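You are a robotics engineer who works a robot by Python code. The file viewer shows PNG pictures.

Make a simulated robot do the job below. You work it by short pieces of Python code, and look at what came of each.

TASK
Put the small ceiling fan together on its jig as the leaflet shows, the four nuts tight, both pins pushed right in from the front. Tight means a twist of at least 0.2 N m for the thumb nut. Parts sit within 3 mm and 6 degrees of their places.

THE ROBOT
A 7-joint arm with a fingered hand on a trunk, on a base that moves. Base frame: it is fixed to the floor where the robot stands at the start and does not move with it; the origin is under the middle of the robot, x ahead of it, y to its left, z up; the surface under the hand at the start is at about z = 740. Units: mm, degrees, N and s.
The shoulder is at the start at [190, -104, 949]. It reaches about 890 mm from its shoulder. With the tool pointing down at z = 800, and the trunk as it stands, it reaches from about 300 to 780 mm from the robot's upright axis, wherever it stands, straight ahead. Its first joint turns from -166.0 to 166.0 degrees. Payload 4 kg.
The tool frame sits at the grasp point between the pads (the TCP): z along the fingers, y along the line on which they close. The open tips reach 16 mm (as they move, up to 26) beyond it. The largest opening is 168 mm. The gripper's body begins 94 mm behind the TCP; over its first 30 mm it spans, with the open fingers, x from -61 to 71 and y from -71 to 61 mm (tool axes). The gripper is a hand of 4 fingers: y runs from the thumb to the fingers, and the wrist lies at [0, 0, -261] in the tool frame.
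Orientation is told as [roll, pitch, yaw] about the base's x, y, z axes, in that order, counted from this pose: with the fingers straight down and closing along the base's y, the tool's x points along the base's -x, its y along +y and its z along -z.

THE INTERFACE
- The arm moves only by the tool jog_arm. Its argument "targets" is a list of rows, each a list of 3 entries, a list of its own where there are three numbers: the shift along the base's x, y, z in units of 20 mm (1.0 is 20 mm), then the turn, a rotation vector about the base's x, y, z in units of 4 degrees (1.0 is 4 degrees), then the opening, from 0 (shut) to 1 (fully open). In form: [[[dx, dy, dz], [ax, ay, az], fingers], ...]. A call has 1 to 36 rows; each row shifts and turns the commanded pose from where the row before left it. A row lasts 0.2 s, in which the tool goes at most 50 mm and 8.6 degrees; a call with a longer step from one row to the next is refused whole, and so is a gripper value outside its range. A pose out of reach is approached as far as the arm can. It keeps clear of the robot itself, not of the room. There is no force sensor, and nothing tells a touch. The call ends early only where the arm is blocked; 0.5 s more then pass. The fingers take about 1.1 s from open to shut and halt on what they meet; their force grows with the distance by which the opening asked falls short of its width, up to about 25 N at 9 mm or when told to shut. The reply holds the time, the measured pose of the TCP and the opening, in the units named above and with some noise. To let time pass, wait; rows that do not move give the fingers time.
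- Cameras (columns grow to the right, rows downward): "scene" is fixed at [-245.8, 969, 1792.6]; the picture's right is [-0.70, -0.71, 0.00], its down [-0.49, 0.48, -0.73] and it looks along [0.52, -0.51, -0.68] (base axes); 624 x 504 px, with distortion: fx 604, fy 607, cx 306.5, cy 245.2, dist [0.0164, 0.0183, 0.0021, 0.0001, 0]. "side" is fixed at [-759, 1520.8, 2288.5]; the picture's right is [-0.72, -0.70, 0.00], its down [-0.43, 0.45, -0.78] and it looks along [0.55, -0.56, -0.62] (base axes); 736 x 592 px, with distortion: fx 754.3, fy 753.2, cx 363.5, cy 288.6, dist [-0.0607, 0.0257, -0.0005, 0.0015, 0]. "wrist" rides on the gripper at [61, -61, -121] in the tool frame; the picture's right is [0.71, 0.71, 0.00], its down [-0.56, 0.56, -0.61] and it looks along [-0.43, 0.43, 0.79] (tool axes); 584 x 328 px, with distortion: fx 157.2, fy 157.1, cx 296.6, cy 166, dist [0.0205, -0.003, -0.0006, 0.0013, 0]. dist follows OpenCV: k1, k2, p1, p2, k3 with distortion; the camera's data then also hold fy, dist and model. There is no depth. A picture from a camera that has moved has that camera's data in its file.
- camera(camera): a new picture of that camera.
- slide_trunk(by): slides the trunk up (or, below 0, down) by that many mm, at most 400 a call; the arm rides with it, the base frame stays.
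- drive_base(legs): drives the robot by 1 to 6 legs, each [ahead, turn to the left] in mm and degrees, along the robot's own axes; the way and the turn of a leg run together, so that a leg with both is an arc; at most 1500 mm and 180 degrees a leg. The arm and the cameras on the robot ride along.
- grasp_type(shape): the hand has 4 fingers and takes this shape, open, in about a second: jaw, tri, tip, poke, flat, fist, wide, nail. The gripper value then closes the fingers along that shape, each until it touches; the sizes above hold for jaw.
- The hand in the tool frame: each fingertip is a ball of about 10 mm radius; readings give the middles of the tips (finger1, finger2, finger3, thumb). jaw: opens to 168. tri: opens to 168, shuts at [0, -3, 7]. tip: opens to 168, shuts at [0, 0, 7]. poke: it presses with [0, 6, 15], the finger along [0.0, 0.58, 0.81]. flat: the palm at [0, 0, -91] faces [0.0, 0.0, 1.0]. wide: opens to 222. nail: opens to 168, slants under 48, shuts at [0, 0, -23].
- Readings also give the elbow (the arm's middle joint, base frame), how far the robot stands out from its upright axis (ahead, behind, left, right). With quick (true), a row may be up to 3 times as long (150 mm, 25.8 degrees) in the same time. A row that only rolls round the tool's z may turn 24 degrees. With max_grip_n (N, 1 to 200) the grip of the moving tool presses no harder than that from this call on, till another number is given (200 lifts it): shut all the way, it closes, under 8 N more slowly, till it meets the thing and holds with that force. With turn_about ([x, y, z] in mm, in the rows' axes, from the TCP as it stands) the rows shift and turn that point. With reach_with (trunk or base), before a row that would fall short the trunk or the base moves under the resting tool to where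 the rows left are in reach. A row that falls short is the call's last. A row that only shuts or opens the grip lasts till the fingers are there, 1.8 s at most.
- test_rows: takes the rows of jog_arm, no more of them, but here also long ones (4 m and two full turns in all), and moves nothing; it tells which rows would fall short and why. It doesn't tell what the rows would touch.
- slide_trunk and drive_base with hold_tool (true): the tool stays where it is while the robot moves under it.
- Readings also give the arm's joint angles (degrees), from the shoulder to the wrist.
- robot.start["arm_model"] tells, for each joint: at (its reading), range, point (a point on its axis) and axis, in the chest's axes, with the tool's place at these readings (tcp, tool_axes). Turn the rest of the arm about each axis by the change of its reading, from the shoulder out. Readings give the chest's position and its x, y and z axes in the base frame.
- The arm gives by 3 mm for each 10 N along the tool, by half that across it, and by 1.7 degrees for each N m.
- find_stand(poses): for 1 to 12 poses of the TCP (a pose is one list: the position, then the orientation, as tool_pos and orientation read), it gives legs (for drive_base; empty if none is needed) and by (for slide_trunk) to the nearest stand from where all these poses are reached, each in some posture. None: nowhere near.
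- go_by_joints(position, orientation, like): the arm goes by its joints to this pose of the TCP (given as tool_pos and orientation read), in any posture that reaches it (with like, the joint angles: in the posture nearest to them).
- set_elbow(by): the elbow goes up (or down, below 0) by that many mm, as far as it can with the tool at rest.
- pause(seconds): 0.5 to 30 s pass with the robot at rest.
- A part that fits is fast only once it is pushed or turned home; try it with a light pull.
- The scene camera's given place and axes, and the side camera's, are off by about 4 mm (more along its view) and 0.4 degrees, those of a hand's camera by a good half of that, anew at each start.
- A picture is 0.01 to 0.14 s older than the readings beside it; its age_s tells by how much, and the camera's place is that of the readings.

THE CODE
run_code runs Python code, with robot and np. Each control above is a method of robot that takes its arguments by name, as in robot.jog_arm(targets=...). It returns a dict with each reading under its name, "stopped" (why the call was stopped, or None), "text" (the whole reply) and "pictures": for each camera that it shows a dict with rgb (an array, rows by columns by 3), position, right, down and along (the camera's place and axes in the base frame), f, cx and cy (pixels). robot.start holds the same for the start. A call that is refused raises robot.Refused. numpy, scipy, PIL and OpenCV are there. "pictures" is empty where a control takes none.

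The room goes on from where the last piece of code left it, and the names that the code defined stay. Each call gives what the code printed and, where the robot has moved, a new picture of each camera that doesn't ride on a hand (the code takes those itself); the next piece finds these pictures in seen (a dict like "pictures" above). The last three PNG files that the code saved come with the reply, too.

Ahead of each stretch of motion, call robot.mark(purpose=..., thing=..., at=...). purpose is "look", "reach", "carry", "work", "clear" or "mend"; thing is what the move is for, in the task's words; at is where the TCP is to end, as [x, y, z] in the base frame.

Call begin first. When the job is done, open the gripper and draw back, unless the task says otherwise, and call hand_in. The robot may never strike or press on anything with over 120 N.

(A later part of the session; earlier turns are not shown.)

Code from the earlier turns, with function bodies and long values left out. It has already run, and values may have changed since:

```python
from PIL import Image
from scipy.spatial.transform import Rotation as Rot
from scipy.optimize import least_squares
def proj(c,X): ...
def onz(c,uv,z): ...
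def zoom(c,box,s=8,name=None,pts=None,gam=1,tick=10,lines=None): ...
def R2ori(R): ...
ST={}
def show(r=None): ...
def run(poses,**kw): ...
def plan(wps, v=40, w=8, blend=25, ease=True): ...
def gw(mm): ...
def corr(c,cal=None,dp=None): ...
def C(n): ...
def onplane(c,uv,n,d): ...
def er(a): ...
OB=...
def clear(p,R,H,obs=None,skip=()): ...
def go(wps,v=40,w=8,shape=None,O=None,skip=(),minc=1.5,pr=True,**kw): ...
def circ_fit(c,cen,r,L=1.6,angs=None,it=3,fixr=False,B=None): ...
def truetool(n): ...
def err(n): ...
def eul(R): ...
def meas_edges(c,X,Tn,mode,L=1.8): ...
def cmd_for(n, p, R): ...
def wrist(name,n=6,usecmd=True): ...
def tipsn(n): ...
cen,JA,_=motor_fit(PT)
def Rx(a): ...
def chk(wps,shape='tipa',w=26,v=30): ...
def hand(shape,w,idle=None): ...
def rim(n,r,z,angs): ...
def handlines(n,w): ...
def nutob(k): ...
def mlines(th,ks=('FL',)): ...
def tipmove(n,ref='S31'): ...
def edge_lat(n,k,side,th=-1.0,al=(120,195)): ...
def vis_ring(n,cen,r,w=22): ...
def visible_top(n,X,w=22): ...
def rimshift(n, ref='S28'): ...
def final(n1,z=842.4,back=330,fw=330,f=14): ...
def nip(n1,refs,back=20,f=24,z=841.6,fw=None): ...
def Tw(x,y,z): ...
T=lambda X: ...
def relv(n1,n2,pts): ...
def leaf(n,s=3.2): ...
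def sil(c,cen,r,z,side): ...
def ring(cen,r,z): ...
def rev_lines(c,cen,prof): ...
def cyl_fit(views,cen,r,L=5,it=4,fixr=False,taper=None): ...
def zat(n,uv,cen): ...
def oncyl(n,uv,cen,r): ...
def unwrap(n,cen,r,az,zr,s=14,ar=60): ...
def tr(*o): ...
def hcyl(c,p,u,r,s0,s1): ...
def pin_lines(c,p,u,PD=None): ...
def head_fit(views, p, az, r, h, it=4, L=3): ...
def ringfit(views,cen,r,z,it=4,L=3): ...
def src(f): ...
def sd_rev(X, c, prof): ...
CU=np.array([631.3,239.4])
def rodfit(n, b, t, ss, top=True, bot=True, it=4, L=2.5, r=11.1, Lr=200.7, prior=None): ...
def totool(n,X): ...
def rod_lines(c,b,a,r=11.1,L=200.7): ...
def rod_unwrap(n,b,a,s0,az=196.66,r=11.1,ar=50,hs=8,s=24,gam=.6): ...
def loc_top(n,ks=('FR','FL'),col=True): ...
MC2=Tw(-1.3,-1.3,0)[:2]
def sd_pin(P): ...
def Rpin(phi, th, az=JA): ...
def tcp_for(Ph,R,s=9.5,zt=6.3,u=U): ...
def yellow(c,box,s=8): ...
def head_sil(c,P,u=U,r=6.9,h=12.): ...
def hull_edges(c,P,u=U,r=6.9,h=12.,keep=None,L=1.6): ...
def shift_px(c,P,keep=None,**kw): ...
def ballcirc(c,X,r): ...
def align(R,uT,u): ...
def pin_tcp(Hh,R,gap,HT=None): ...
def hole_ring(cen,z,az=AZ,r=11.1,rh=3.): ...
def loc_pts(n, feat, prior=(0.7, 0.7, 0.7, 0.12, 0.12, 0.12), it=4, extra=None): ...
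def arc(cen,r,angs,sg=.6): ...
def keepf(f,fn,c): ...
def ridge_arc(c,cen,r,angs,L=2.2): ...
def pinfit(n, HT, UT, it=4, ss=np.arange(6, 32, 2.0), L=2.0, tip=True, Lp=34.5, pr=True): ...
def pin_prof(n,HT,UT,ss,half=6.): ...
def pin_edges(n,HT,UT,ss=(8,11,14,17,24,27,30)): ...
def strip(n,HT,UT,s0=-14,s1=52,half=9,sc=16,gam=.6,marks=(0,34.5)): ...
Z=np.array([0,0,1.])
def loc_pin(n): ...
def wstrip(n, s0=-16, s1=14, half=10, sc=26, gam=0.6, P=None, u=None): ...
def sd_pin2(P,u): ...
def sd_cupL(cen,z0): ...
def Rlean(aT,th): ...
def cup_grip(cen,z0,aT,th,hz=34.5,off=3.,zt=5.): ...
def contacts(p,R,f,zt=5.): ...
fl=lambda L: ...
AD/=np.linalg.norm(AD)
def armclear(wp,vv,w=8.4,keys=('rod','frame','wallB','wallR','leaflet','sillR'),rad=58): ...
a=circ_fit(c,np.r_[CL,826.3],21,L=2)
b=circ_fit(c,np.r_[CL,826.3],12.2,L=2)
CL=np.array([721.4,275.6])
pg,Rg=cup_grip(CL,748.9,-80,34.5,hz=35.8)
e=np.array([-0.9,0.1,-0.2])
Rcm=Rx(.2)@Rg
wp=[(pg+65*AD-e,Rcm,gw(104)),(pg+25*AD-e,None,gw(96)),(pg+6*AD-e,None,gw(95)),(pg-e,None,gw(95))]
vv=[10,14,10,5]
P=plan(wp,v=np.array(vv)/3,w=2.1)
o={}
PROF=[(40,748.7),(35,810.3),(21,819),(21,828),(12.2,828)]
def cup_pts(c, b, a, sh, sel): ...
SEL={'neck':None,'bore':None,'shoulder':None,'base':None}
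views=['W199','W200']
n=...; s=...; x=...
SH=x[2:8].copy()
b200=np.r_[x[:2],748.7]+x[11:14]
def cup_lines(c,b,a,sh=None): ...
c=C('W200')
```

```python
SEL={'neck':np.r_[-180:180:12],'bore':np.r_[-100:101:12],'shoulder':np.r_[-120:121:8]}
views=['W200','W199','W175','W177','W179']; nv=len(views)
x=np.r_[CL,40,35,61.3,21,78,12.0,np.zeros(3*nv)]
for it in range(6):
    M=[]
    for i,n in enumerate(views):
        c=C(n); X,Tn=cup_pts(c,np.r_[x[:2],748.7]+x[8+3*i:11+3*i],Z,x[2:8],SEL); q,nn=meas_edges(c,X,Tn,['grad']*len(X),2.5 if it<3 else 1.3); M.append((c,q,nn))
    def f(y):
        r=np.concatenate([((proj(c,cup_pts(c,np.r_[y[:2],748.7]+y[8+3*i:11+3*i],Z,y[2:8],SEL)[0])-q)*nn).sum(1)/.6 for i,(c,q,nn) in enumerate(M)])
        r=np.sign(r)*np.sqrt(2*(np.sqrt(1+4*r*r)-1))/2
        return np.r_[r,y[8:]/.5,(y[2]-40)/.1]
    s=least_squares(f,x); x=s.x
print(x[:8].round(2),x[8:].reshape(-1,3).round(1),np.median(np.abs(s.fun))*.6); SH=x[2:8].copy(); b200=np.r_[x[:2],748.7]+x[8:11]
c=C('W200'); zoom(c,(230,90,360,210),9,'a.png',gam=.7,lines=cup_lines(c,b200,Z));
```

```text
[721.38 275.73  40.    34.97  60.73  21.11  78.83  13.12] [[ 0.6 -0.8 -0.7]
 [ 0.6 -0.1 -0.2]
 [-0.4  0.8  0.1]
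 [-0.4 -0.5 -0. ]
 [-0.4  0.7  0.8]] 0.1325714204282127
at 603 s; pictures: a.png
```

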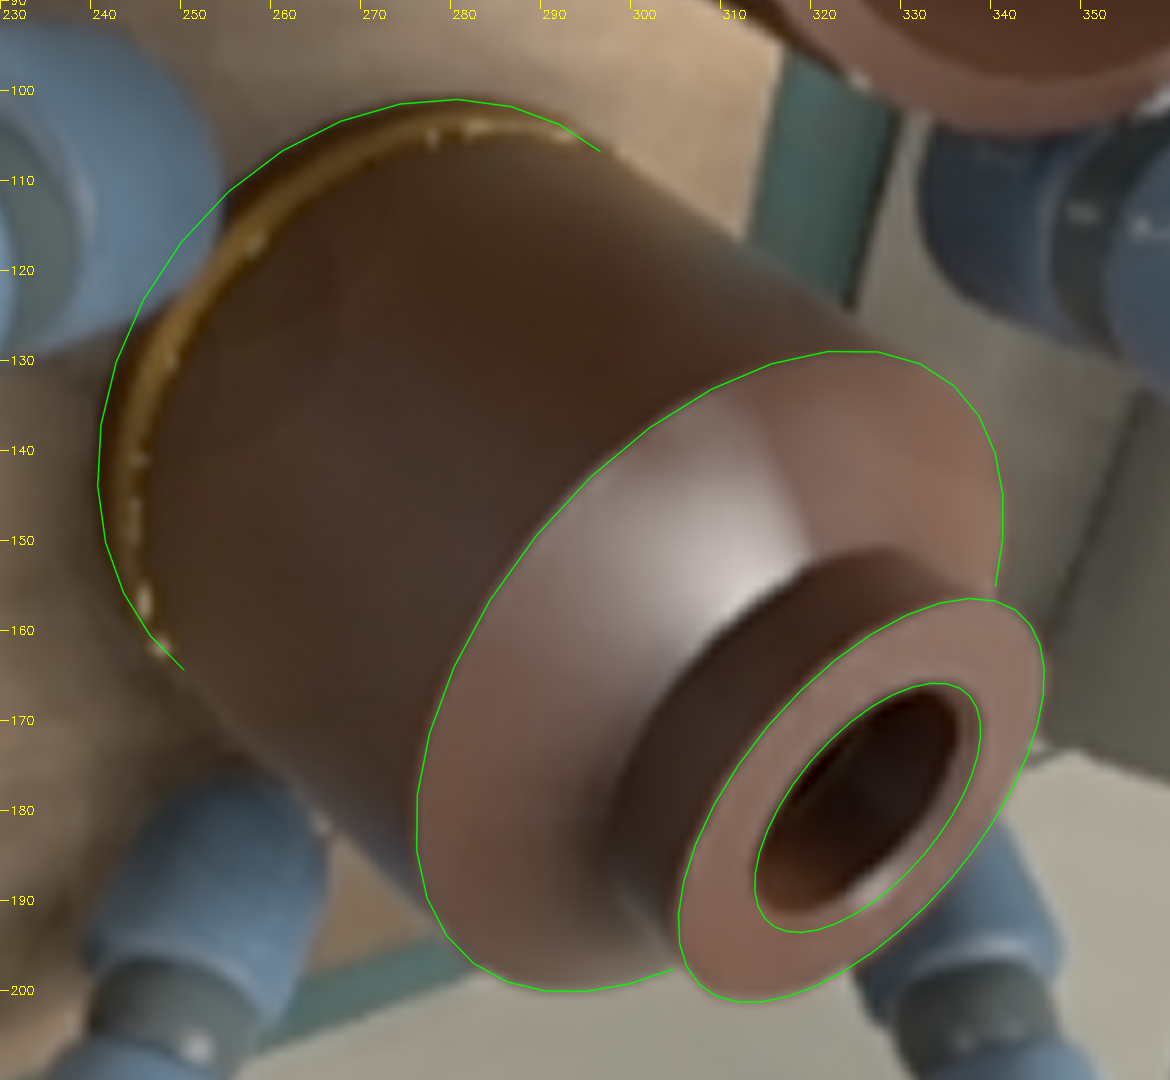

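```python
def cupfit(n,bT,aT,sel=None,it=5,pr=True,sh=None,L0=3.0):
    c=C(n); p,R=truetool(n); sh=SH if sh is None else sh
    sel=sel or {'neck':np.r_[-180:180:12],'bore':np.r_[-90:91:12],'shoulder':np.r_[-120:121:8],'base':np.r_[20:71:8]}
    b0=p+R@bT; a0=R@aT; m0=b0+60*a0; x=np.zeros(5)
    def pose(x): a=a0+np.r_[np.radians(x[3:5]),0]; a/=np.linalg.norm(a); return m0+x[:3]-60*a,a
    for i in range(it):
        X,Tn=cup_pts(c,*pose(x),sh,sel); q,nn=meas_edges(c,X,Tn,['grad']*len(X),L0 if i<3 else 1.3)
        s=least_squares(lambda y:np.r_[((proj(c,cup_pts(c,*pose(y),sh,sel)[0])-q)*nn).sum(1)/.3,y/6],x,loss='soft_l1'); x=s.x
    b,a=pose(x)
    if pr: print(n,'shift',x.round(2),'res',round(np.median(np.abs(s.fun))*.3,2),'rim',b,'neck top',b+sh[4]*a,'tilt deg',np.degrees(a[:2]).round(2))
    return (b-p)@R,a@R
bT0=totool('W200',b200); aT0=Z@truetool('W200')[1]
bT0,aT0=cupfit('W200',bT0,aT0)
p=ST['cp'].copy()+[.5,-.4,0]; R=ST['cR'].copy()
r=run([(p,R,gw(90)),(p,R,0.0),(p,R,0.0),(p,R,0.0),(p,R,0.0)],max_grip_n=10); show()
wrist('W201',n=6); bT1,aT1=cupfit('W201',bT0,aT0)
print([round(float(x),1) for x in OB['cupL'](tipsn('W201'))-9.3],tipsn('W201')[:,2])
c=C('W201'); p,R=truetool('W201'); zoom(c,(220,70,420,250),6,'a.png',gam=.7,lines=cup_lines(c,p+R@bT1,R@aT1));
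```

```text
W200 shift [ 0.33  0.78 -0.28 -0.22 -0.96] res 0.15 rim [722.51 276.73 747.77] neck top [722.2  275.41 826.59] tilt deg [-0.22 -0.96]
t 605.2 pos [722.8, 268.4, 790.0] ori [25.9, 23.2, -12.9] w 77.4 stop None
   q [28.9, -50.7, 61.8, 76.4, -43.7, 35.5, -21.6] tips [[47.9, -0.3, 5.6], [-0.2, 49.7, 6.7], [-48.0, -0.5, 6.2], [-0.8, -46.6, 5.6]] trunk [-569.0, 21.0]
   cmd [725.42 269.89 789.02] [ 26.13  23.65 -12.75] meas-cmd [-2.62 -1.49  0.98]
W201 shift [ 0.09  0.27 -0.11  0.57 -1.02] res 0.22 rim [722.6  277.63 748.3 ] neck top [722.88 275.27 827.09] tilt deg [ 0.2  -1.71]
[-3.0, -1.0, -0.9, -2.3] [803.57 803.82 765.17 765.72]
at 605 s; pictures: scene, side, a.png
```

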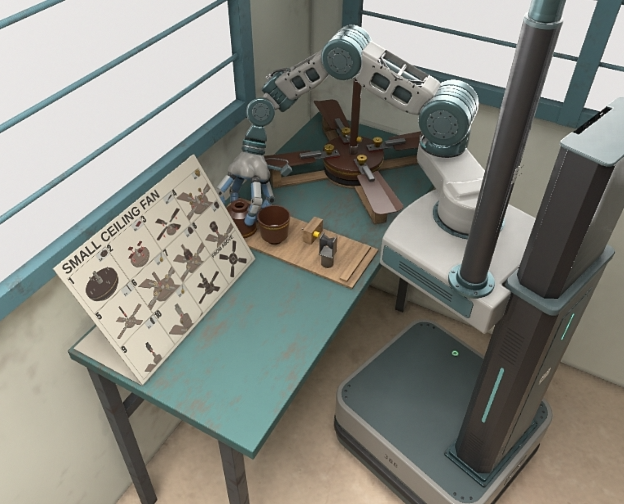

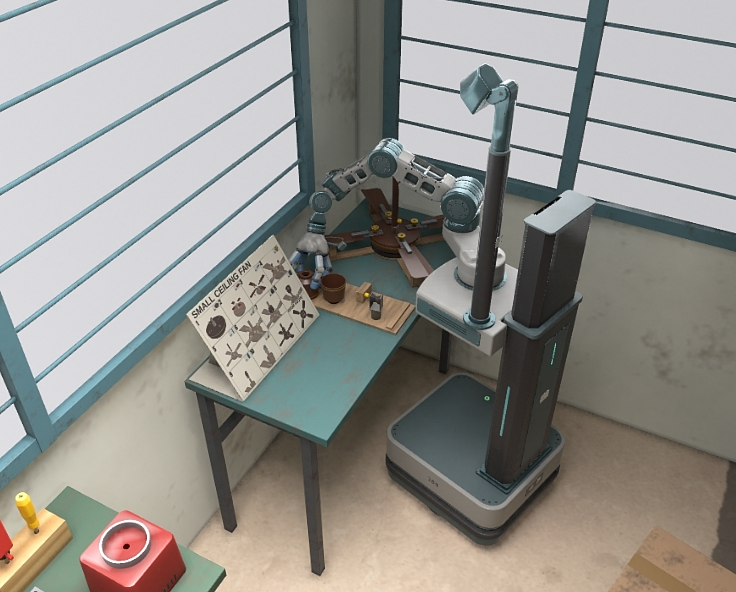

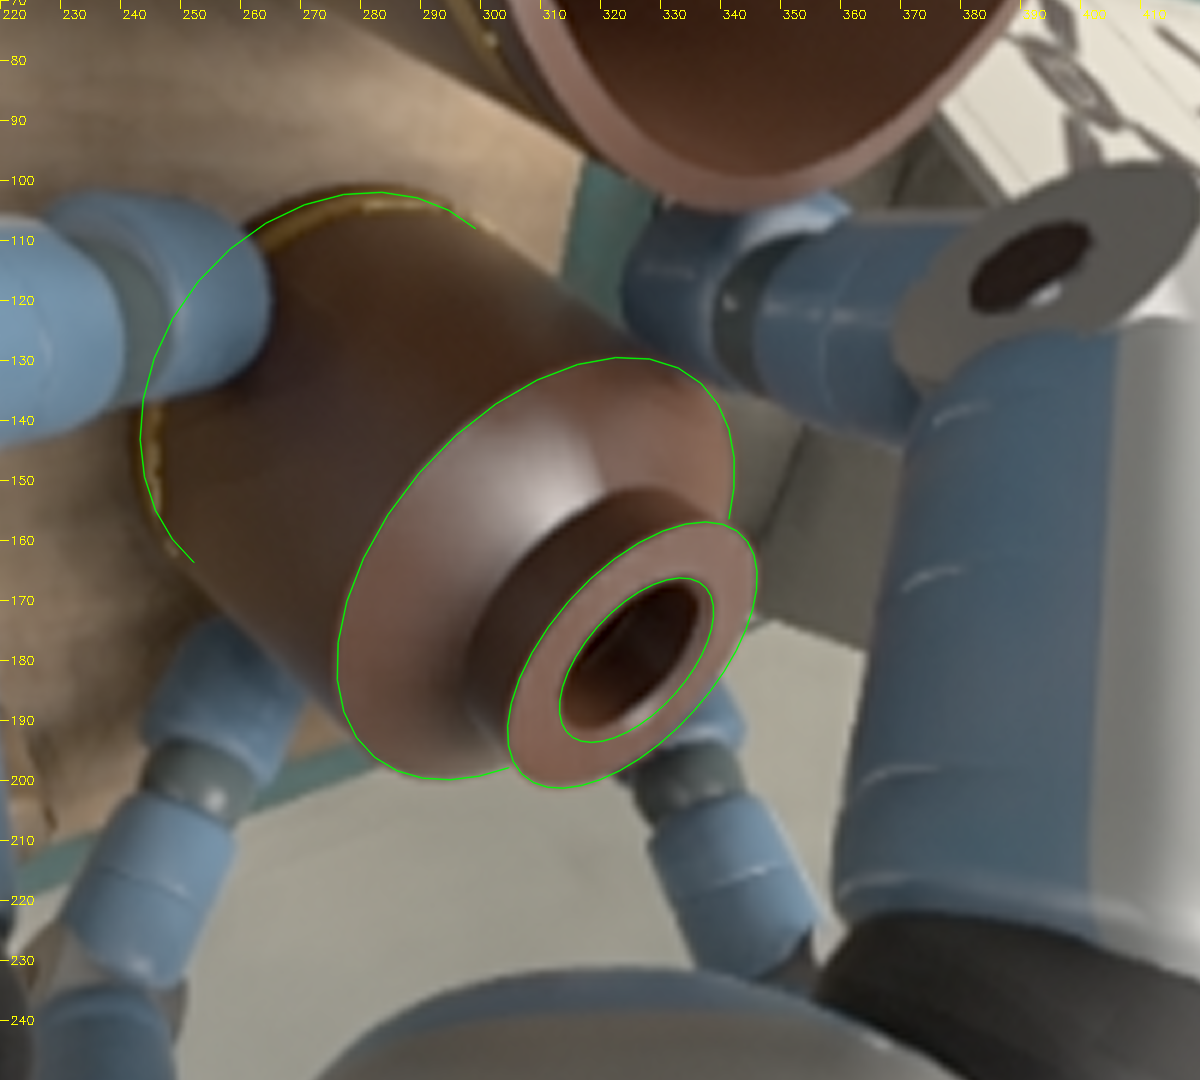

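```python
robot.mark(purpose='carry',thing='lower cup',at=[float(x) for x in cup_grip(MC2,810.5,-135,34.5,hz=35.8)[0]])
ST['held']=77; p=ST['cp'].copy()
r=go([(p+[0,0,25],None,None),(p+[0,-6,120],None,None)],v=[12,28])
wrist('W202',n=6); bT2,aT2=cupfit('W202',bT1,aT1)
c=C('W202'); p,R=truetool('W202'); zoom(c,(220,70,420,250),6,'a.png',gam=.7,lines=cup_lines(c,p+R@bT2,R@aT2));
```

```text
t 607.1 pos [725.1, 262.3, 910.3] ori [26.2, 23.3, -13.0] w 72.7 stop None
   q [27.2, -46.8, 46.5, 78.5, -53.2, 45.4, -9.8] tips [[44.9, 0.1, 5.9], [-0.1, 45.5, 6.4], [-44.2, 0.4, 5.3], [0.1, -44.0, 5.3]] trunk [-569.0, 21.0]
   cmd [725.42 263.89 909.02] [ 26.13  23.65 -12.75] meas-cmd [-0.32 -1.59  1.28]
W202 shift [-0.11  1.21 -0.76  5.09  3.98] res 0.56 rim [718.08 268.77 867.57] neck top [725.48 271.68 945.99] tilt deg [5.38 2.12]
at 607 s; pictures: scene, side, a.png
```

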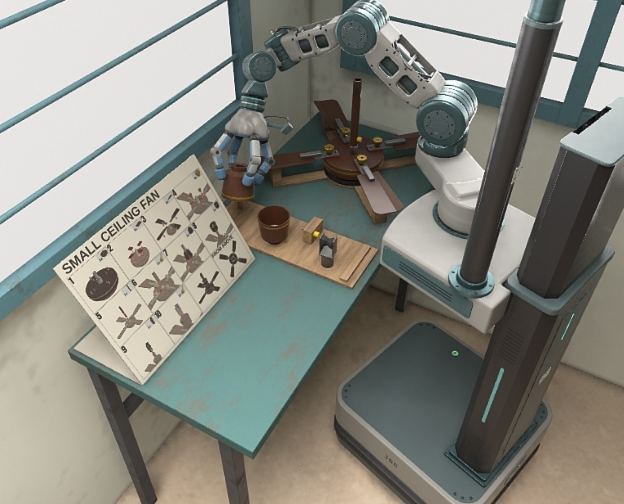

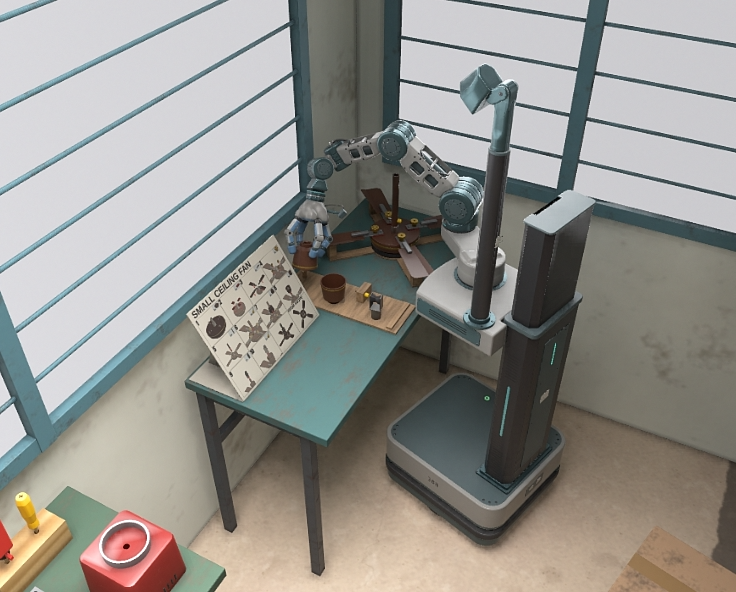

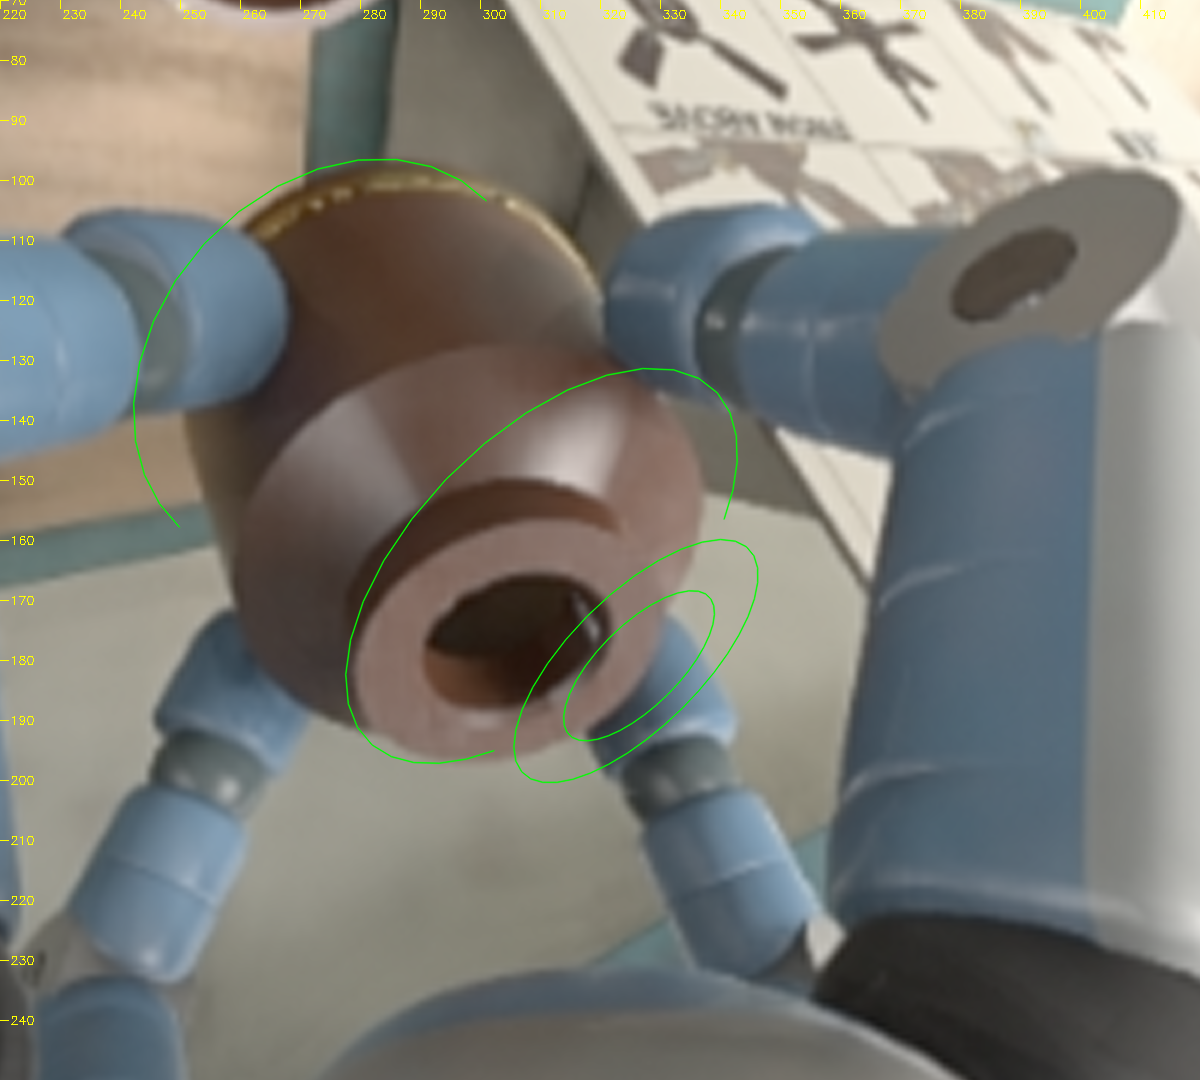

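```python
n='W202'; c=C(n); p,R=truetool(n)
top=onplane(c,np.array([305.5,177.]),R[:,2],R[:,2]@(p+R@[0,0,-38]))
lean=er(JA-80); a=Rot.from_rotvec(np.radians(21)*er(JA+10)).as_matrix()@Z
bT2,aT2=cupfit(n,(top-78.8*a-p)@R,a@R,L0=4,it=7,sel={'neck':np.r_[-180:180:12],'bore':np.r_[-90:91:12],'shoulder':np.r_[-120:121:8],'base':np.r_[-10:51:8]})
print('in tool',bT2,aT2,'angle to tool axis',np.degrees(np.arccos(-aT2[2])))
tp=np.array(ST['r']['fingertips']); print('finger heights on cup',(tp-bT2)@aT2,'radius',np.linalg.norm((tp-bT2)-np.outer((tp-bT2)@aT2,aT2),axis=1))
zoom(c,(220,70,420,250),6,'a.png',gam=.7,lines=cup_lines(c,p+R@bT2,R@aT2));
# side pinch between two neighbouring fingers: the cup's axis lies on the line between their tips
def side_grip(cen,z0,aT,th,hz=53.,zt=5.5,rho=61.):
    R=Rlean(aT,th); f=R@np.array([.5,.5,0])*rho; return np.r_[cen[:2],z0+hz]-f-zt*R[:,2],R
for th in (10,14,18,22):
    p_,R_=side_grip(MC2,810.5,-135,th); print(th,'seat',fl(clear(p_,R_,hand('jaw',2*(61-9.2)),skip=('table',))[:5]))
    # rod against a plain cylinder r57 from z=-94
    X=(np.c_[np.tile(MC2,(60,1)),np.linspace(880,1035,60)]-p_)@R_; q=np.c_[np.linalg.norm(X[:,:2],axis=1)-57,np.abs(X[:,2]+120)-26]; print('   r57 body',round((np.linalg.norm(np.maximum(q,0),axis=1)+np.minimum(q.max(1),0)).min()-11.1,1))
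```

```text
W202 shift [-1.83  0.78 -0.61 -2.63 -0.27] res 0.53 rim [709.58 271.7  870.85] neck top [718.67 245.95 944.8 ] tilt deg [  6.61 -18.71]
in tool [  0.75 -14.5   39.73] [ 0.2   0.15 -0.97] angle to tool axis 14.515587123179982
finger heights on cup [43.83 41.01 26.47 28.81] radius [37.22 55.05 52.23 35.01]
10 seat [(-4.5, 'rod'), (15.8, 'pin1'), (18.7, 'nBR'), (18.7, 'nFL'), (23.7, 'nFR')]
   r57 body -7.5
14 seat [(3.2, 'rod'), (15.8, 'pin1'), (18.7, 'nBR'), (18.7, 'nFL'), (22.0, 'motor')]
   r57 body -0.5
18 seat [(10.7, 'rod'), (15.9, 'pin1'), (16.1, 'motor'), (18.7, 'nFL'), (18.8, 'nBR')]
   r57 body 6.5
22 seat [(10.2, 'motor'), (15.9, 'pin1'), (18.2, 'rod'), (18.7, 'nFL'), (18.8, 'nBR')]
   r57 body 13.3
at 607 s; pictures: a.png
```

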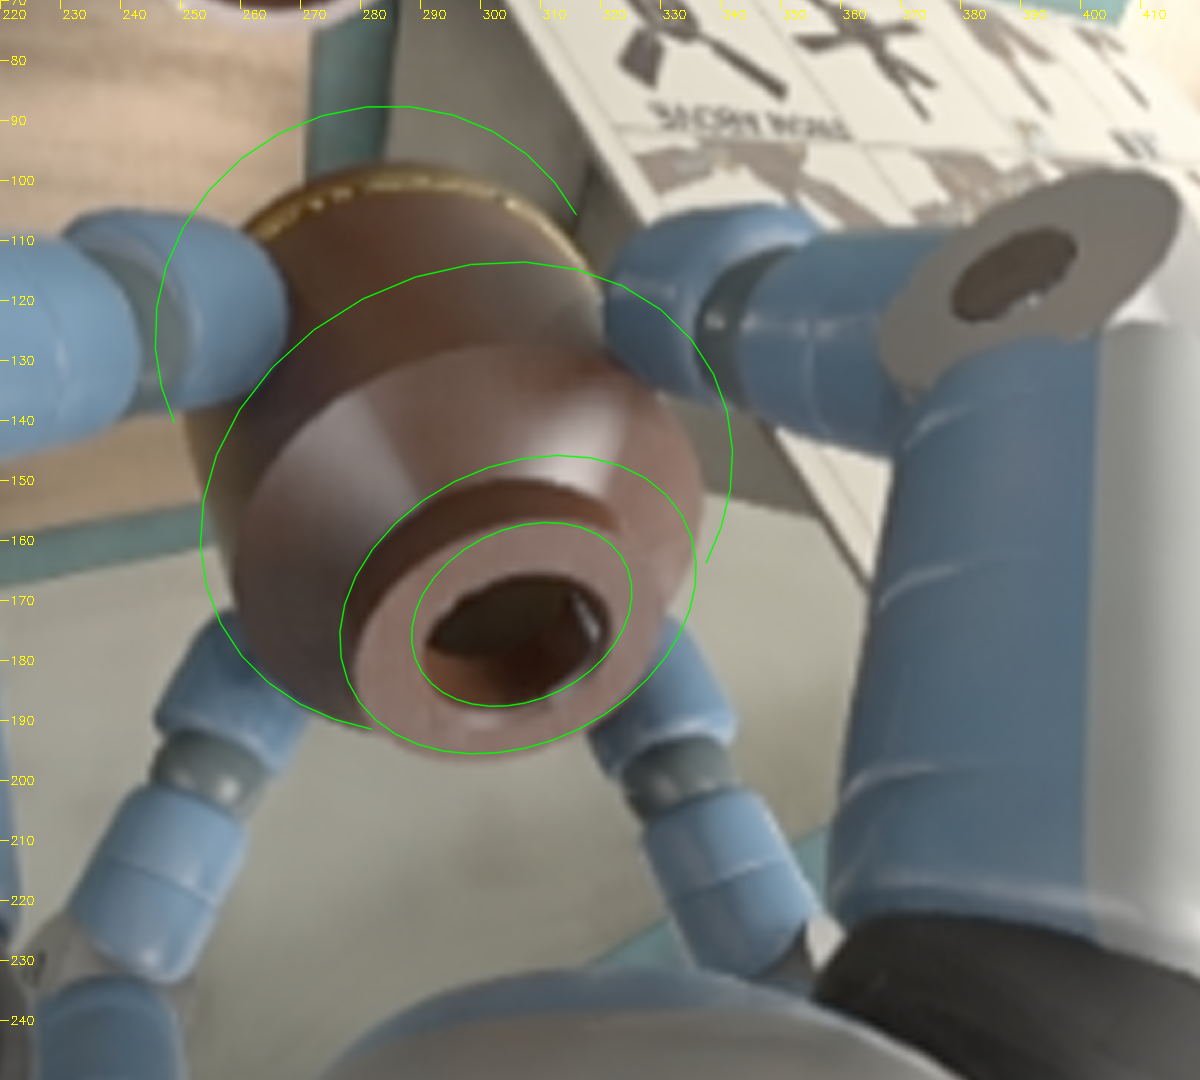

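```python
def cup_from_pts(n,obs,bT,aT,sh=None):
    # obs: list of (radius,height,[pixels])
    c=C(n); p,R=truetool(n); b0=p+R@bT; a0=R@aT
    def pose(x): a=a0+np.r_[np.radians(x[3:5]),0]; a/=np.linalg.norm(a); return b0+60*a0+x[:3]-60*a,a
    def f(x):
        b,a=pose(x); o=[]
        for r,h,uv in obs:
            for u in uv: X=onplane(c,np.array(u,float),a,a@(b+h*a)); o.append(np.linalg.norm(X-b-h*a)-r)
        return np.r_[o,x/100]
    s=least_squares(f,np.zeros(5)); b,a=pose(s.x); print(np.abs(s.fun).max().round(2)); return (b-p)@R,a@R
px=lambda x,y:(220+x/6,70+y/6)
obs=[(21.1,78.8,[px(355,680),px(535,519),px(668,600),px(480,763),px(400,575),px(615,715)]),(35,60.7,[px(500,343),px(232,580),px(703,490),px(300,425),px(640,380),px(270,675)])]
bT2,aT2=cup_from_pts(n,obs,np.array([-7,-7,50.]),np.array([.17,.17,-.97]))
bT2,aT2=cupfit(n,bT2,aT2,L0=2,sel={'neck':np.r_[-180:180:12],'bore':np.r_[-90:91:12],'shoulder':np.r_[-120:121:8]})
print('in tool',bT2,aT2,'angle to tool axis',np.degrees(np.arccos(-aT2[2])))
print('finger heights on cup',(tp-bT2)@aT2,'radius',np.linalg.norm((tp-bT2)-np.outer((tp-bT2)@aT2,aT2),axis=1))
c=C(n); p,R=truetool(n); zoom(c,(220,70,420,250),6,'a.png',gam=.7,lines=cup_lines(c,p+R@bT2,R@aT2));
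```

```text
0.58
W202 shift [-0.1  -0.22 -0.39  0.36  2.07] res 0.09 rim [716.29 280.91 863.16] neck top [728.59 256.91 937.24] tilt deg [  8.94 -17.44]
in tool [-6.41 -7.42 49.08] [ 0.17  0.18 -0.97] angle to tool axis 14.487826244125323
finger heights on cup [51.94 52.08 37.37 36.81] radius [43.08 44.15 44.83 44.07]
at 607 s; pictures: a.png
```

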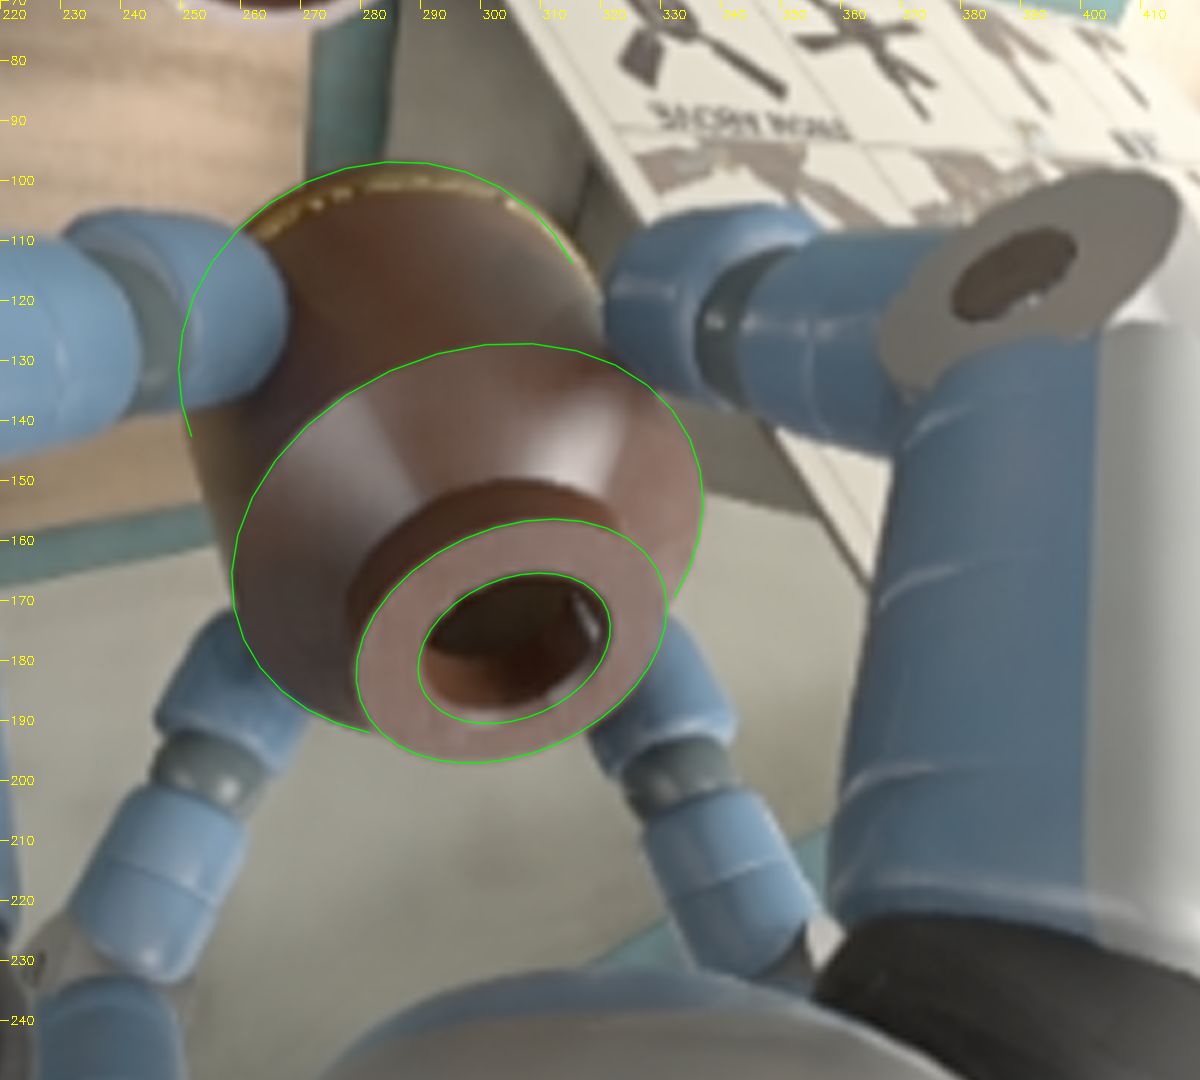

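```python
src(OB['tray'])
print(T(onz(C('W199'),np.array([283,154.]),748.5)),T(onz(C('W175'),np.array([279.5,110.5]),748.5)))
CU=np.array([631.2,241.2]); OB['cupU']=lambda X:sd_rev(X,CU,[(21.5,740,757),(35.5,757,775),(37.5,775,795),(39,795,812),(40.7,812,828)])
O2={k:v for k,v in OB.items() if k not in('cupL',)}
res=[]
for x_ in range(70,171,10):
    for y_ in range(312,386,10):
        cen=Tw(x_,y_,0)[:2]; cs=np.c_[np.tile(cen,(3,1)),[755,790,820]]
        d0=min(OB['cupU'](cs).min()-40,OB['peg'](cs[:1]).min()-40)
        if d0<6: continue
        for aT in range(-150,-49,10):
            p_,R_=side_grip(cen,748.5,aT,17); d1=clear(p_,R_,hand('jaw',2*(69-9.2)),O2,skip=('table',))[0]
            R2=Rlean(aT,14.5); p2=np.r_[cen,748.5]-R2@bT2; d2=clear(p2,R2,hand('jaw',100),O2,skip=('table',))[0]
            res.append((min(d0,d1[0],d2[0]),x_,y_,aT,round(d0,1),(float(d1[0]),d1[1]),(float(d2[0]),d2[1])))
for r_ in sorted(res,reverse=True)[:14]: print(r_)
```

```text
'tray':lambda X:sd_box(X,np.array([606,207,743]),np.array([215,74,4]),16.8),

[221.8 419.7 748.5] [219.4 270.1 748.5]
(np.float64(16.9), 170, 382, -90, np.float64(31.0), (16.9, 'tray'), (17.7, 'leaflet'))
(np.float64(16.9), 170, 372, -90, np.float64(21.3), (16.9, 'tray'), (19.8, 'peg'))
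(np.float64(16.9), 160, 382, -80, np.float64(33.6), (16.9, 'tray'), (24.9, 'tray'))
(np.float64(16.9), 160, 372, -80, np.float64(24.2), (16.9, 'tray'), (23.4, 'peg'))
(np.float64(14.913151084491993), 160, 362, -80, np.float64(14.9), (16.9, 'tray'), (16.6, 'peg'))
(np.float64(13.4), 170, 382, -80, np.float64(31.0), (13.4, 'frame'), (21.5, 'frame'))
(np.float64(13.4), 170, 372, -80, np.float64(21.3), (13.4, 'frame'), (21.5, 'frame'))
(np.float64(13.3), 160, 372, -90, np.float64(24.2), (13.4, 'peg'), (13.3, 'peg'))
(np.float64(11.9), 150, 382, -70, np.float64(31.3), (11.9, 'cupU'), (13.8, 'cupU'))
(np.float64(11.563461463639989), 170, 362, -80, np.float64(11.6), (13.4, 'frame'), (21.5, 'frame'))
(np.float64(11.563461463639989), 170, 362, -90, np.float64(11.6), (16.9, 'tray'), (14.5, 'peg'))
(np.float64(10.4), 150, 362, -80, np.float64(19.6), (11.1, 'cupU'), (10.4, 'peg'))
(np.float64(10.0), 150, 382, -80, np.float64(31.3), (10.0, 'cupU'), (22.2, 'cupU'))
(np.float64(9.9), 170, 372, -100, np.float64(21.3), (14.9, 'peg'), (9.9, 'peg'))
at 607 s; pictures: none, as the robot has not moved
```

```python
CL2=Tw(156,372,0)[:2]
c=C('W202'); A=zoom(c,(180,40,330,180),6,None,gam=.8,lines=[ring(CL,40,748.5),ring(CL2,40,748.5)])
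sc=robot.camera(camera='scene')['pictures']['scene']
B=zoom(corr(sc),(205,150,305,250),8,None,gam=.7,lines=[ring(CL2,40,748.5)])
Image.fromarray(np.hstack([A[:800],B])).save('a.png')
```

```text
at 607 s; pictures: a.png
```

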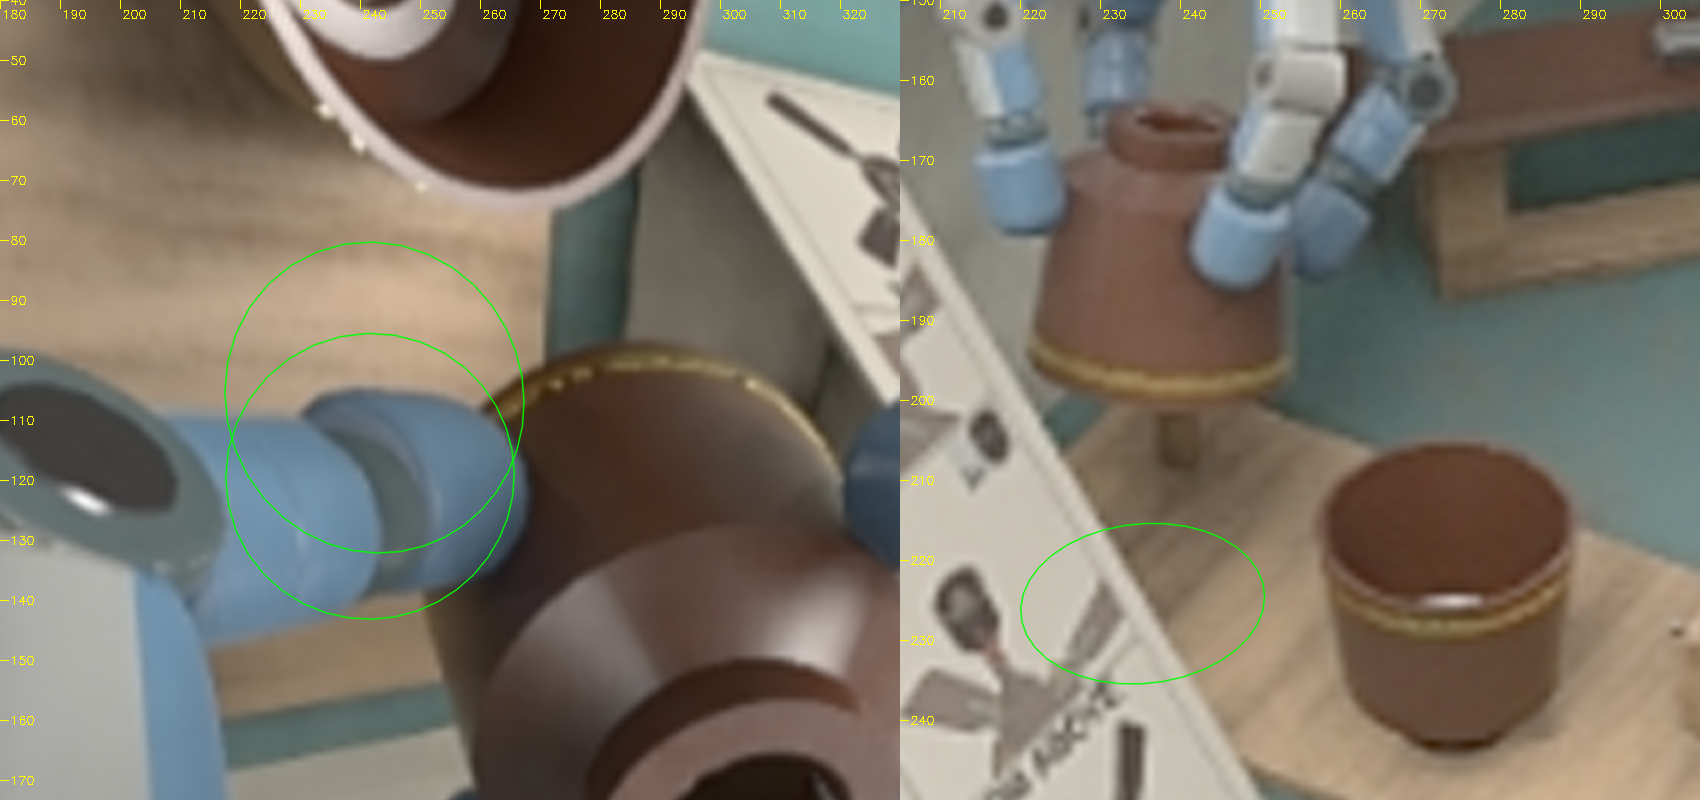

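```python
robot.mark(purpose='mend',thing='lower cup',at=[float(CL2[0]),float(CL2[1]),797.])
def cup_spheres(bT,aT):
    e1=np.cross(aT,[1,0,0.]); e1/=np.linalg.norm(e1); e2=np.cross(aT,e1)
    return np.array([np.r_[bT+h*aT+(r-3)*(np.cos(t)*e1+np.sin(t)*e2),3] for h,r in ((3,40),(30,37.5),(58,35),(76,21)) for t in np.radians(range(0,360,15))])
ST['tobj']=cup_spheres(bT2,aT2); OB.pop('cupL',None)
Rs=align(truetool('W202')[1],aT2,Z); ps_=np.r_[CL2,748.0]-Rs@bT2; print(R2ori(Rs),ps_)
pc,Rcm=cmd_for('W202',ps_,Rs)
wp=[(pc+[-4,-1,70],Rcm,None),(pc+[0,0,11],None,None)]
print(chk(wp,'jaw',72,v=[15,15]))
r=go(wp,v=[15,15],w=6)
wrist('W203',n=6); bT3,aT3=cupfit('W203',bT2,aT2,L0=3,sel={'neck':np.r_[-180:180:12],'bore':np.r_[-90:91:12],'shoulder':np.r_[-120:121:8]})
c=C('W203'); p,R=truetool('W203'); zoom(c,(220,70,420,250),6,'a.png',gam=.7,lines=cup_lines(c,p+R@bT3,R@aT3));
```

```text
[ 10.7    9.83 -17.38] [743.38 277.04 797.97]
[('tray', 11.7), ('peg', 26.3), ('cupU', 26.5), ('leaflet', 28.8), ('frame', 34.5)]
t 609.5 pos [741.3, 277.8, 807.3] ori [10.6, 9.8, -17.3] w 72.7 stop None
   q [24.7, -59.0, 53.6, 75.9, -20.7, 46.3, -21.9] tips [[44.9, 0.1, 5.9], [0.1, 44.5, 5.8], [-44.2, 0.4, 5.3], [0.1, -44.0, 5.3]] trunk [-569.0, 21.0]
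   cmd [743.28 277.46 808.83] [ 10.67  10.14 -17.3 ] meas-cmd [-1.98  0.34 -1.53]
W203 shift [ 0.37 -0.25 -0.52  0.28 -0.32] res 0.08 rim [741.24 280.2  757.46] neck top [741.69 279.91 836.29] tilt deg [ 0.33 -0.21]
at 609 s; pictures: scene, side, a.png
```

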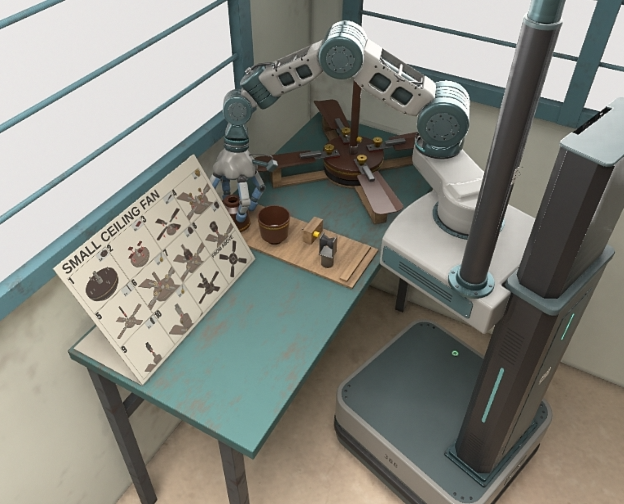

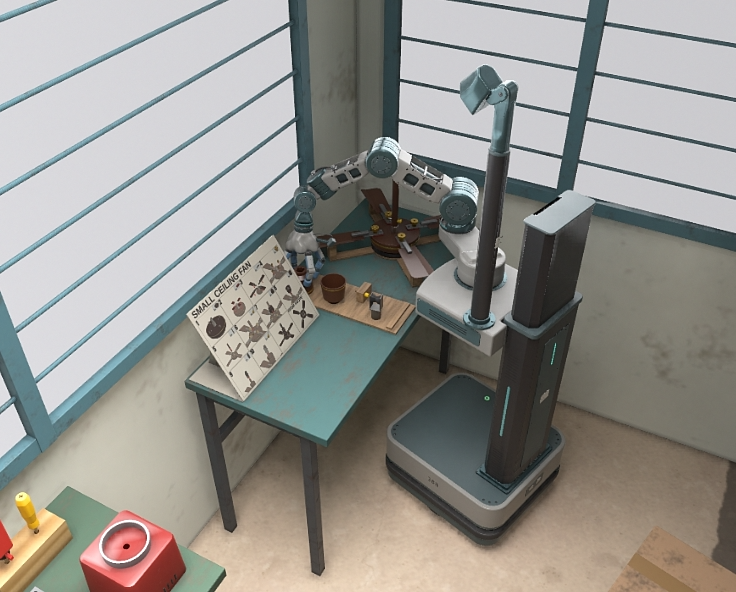

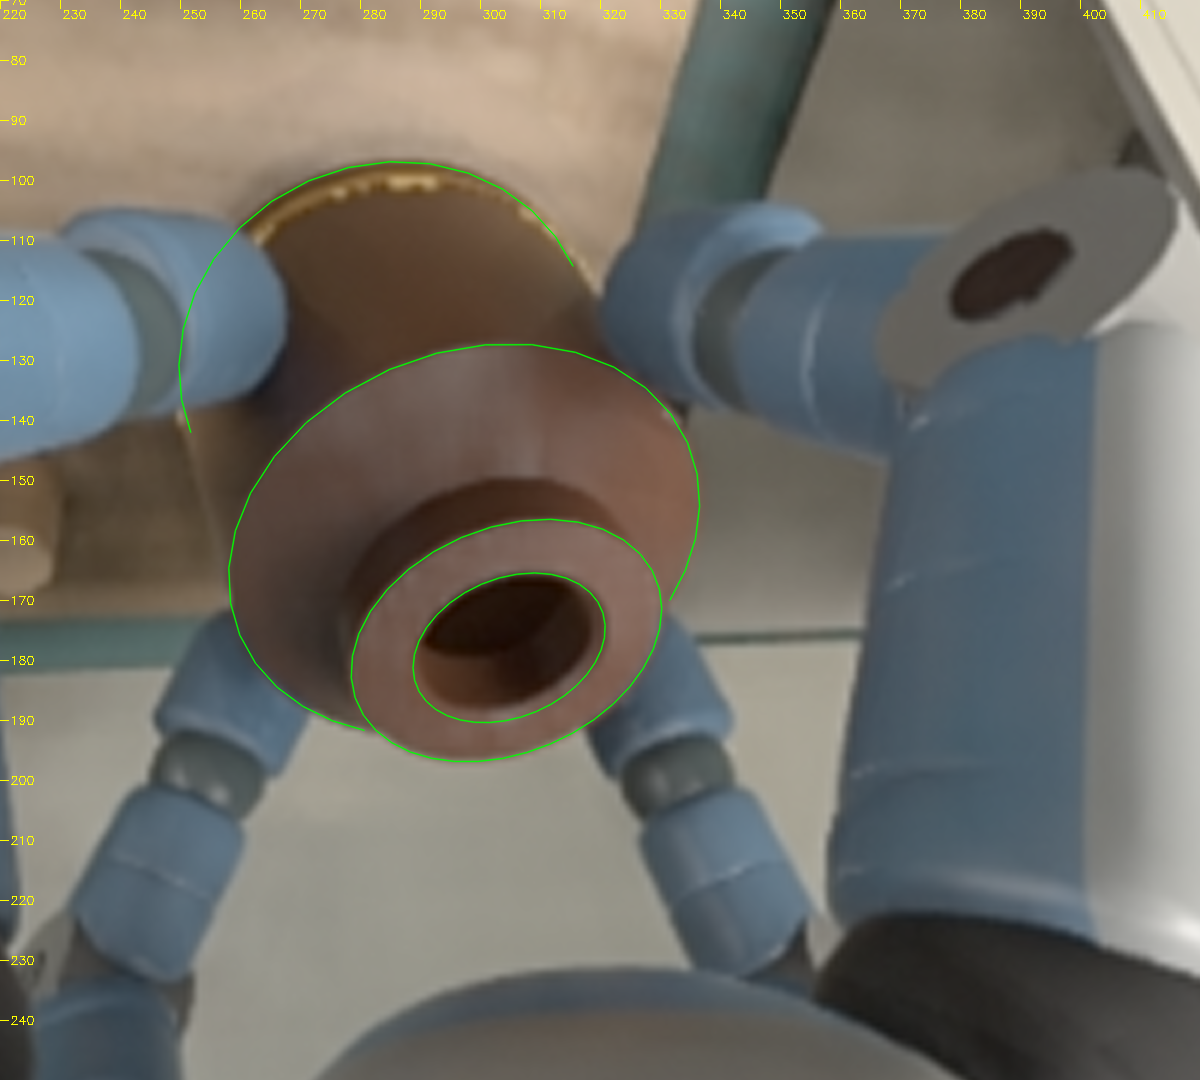

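```python
p=ST['cp'].copy(); R=ST['cR'].copy(); p1=p+[0,0,-10.0]
r=go([(p1,None,None)],v=3.5,pr=False)
ST['tobj']=None; ST['held']=None
cen=np.array([741.4,280.1]); OB['cupL']=sd_cupL(cen,748.2)
pg2,Rg2=side_grip(cen,748.0,-80,17,hz=52,zt=6.3,rho=63.3)
pc,Rcm=cmd_for('W203',pg2,Rg2); e=pg2-pc
r=run([(p1,R,gw(85)),(p1,R,gw(112))]); show()
wp=[(p1+.35*(pc-p1),Rot.from_rotvec(.35*Rot.from_matrix(Rcm@R.T).as_rotvec()).as_matrix()@R,gw(124)),(pc,Rcm,gw(124))]
P=plan(wp,v=3,w=2.1); o={}
for p_,R_,g in P:
    for v_,k in clear(p_+e,R_,hand('jaw',g*168),skip=('table',))[:4]: o[k]=min(o.get(k,999),float(v_))
print(sorted(o.items(),key=lambda x:x[1])[:6])
if min(o.values())>2.5:
    r=go(wp,v=[9,12])
    wrist('W204',n=6); n='W204'; c=C(n); p,R=truetool(n)
    bT4,aT4=cupfit(n,totool(n,np.r_[cen,748.0]),Z@R,L0=3,sel={'neck':np.r_[-180:180:12],'bore':np.r_[-90:91:12],'shoulder':np.r_[-120:121:8]})
    zoom(c,(230,60,430,240),6,'a.png',gam=.7,lines=cup_lines(c,p+R@bT4,R@aT4)+[ballcirc(c,X,9.3) for X in tipsn(n)])
```

```text
t 612.4 pos [742.1, 277.4, 799.9] ori [10.5, 9.7, -17.3] w 112.0 stop None
   q [24.6, -58.9, 54.7, 75.9, -20.3, 45.2, -22.4] tips [[64.9, 0.4, 7.1], [0.4, 64.6, 6.6], [-65.6, -0.6, 7.8], [0.0, -65.0, 6.8]] trunk [-569.0, 21.0]
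   cmd [743.28 277.46 798.83] [ 10.67  10.14 -17.3 ] meas-cmd [-1.18 -0.06  1.07]
[('cupL', 5.2), ('cupU', 12.9), ('tray', 14.9), ('peg', 15.2)]
t 613.9 pos [761.8, 239.0, 794.1] ori [12.0, 11.8, -17.3] w 123.6 stop None
   q [27.0, -54.7, 56.2, 75.1, -24.4, 45.7, -25.7] tips [[70.7, 0.4, 7.1], [-0.3, 71.3, 6.5], [-70.4, -0.9, 7.0], [0.5, -71.1, 6.6]] trunk [-569.0, 21.0]
   cmd [762.01 239.82 793.81] [ 12.29  12.24 -17.05] meas-cmd [-0.21 -0.82  0.29]
W204 shift [ 0.52 -0.24  0.41  0.22  0.14] res 0.13 rim [741.69 279.71 748.41] neck top [742.   279.91 827.24] tilt deg [0.22 0.14]
at 614 s; pictures: scene, side, a.png
```

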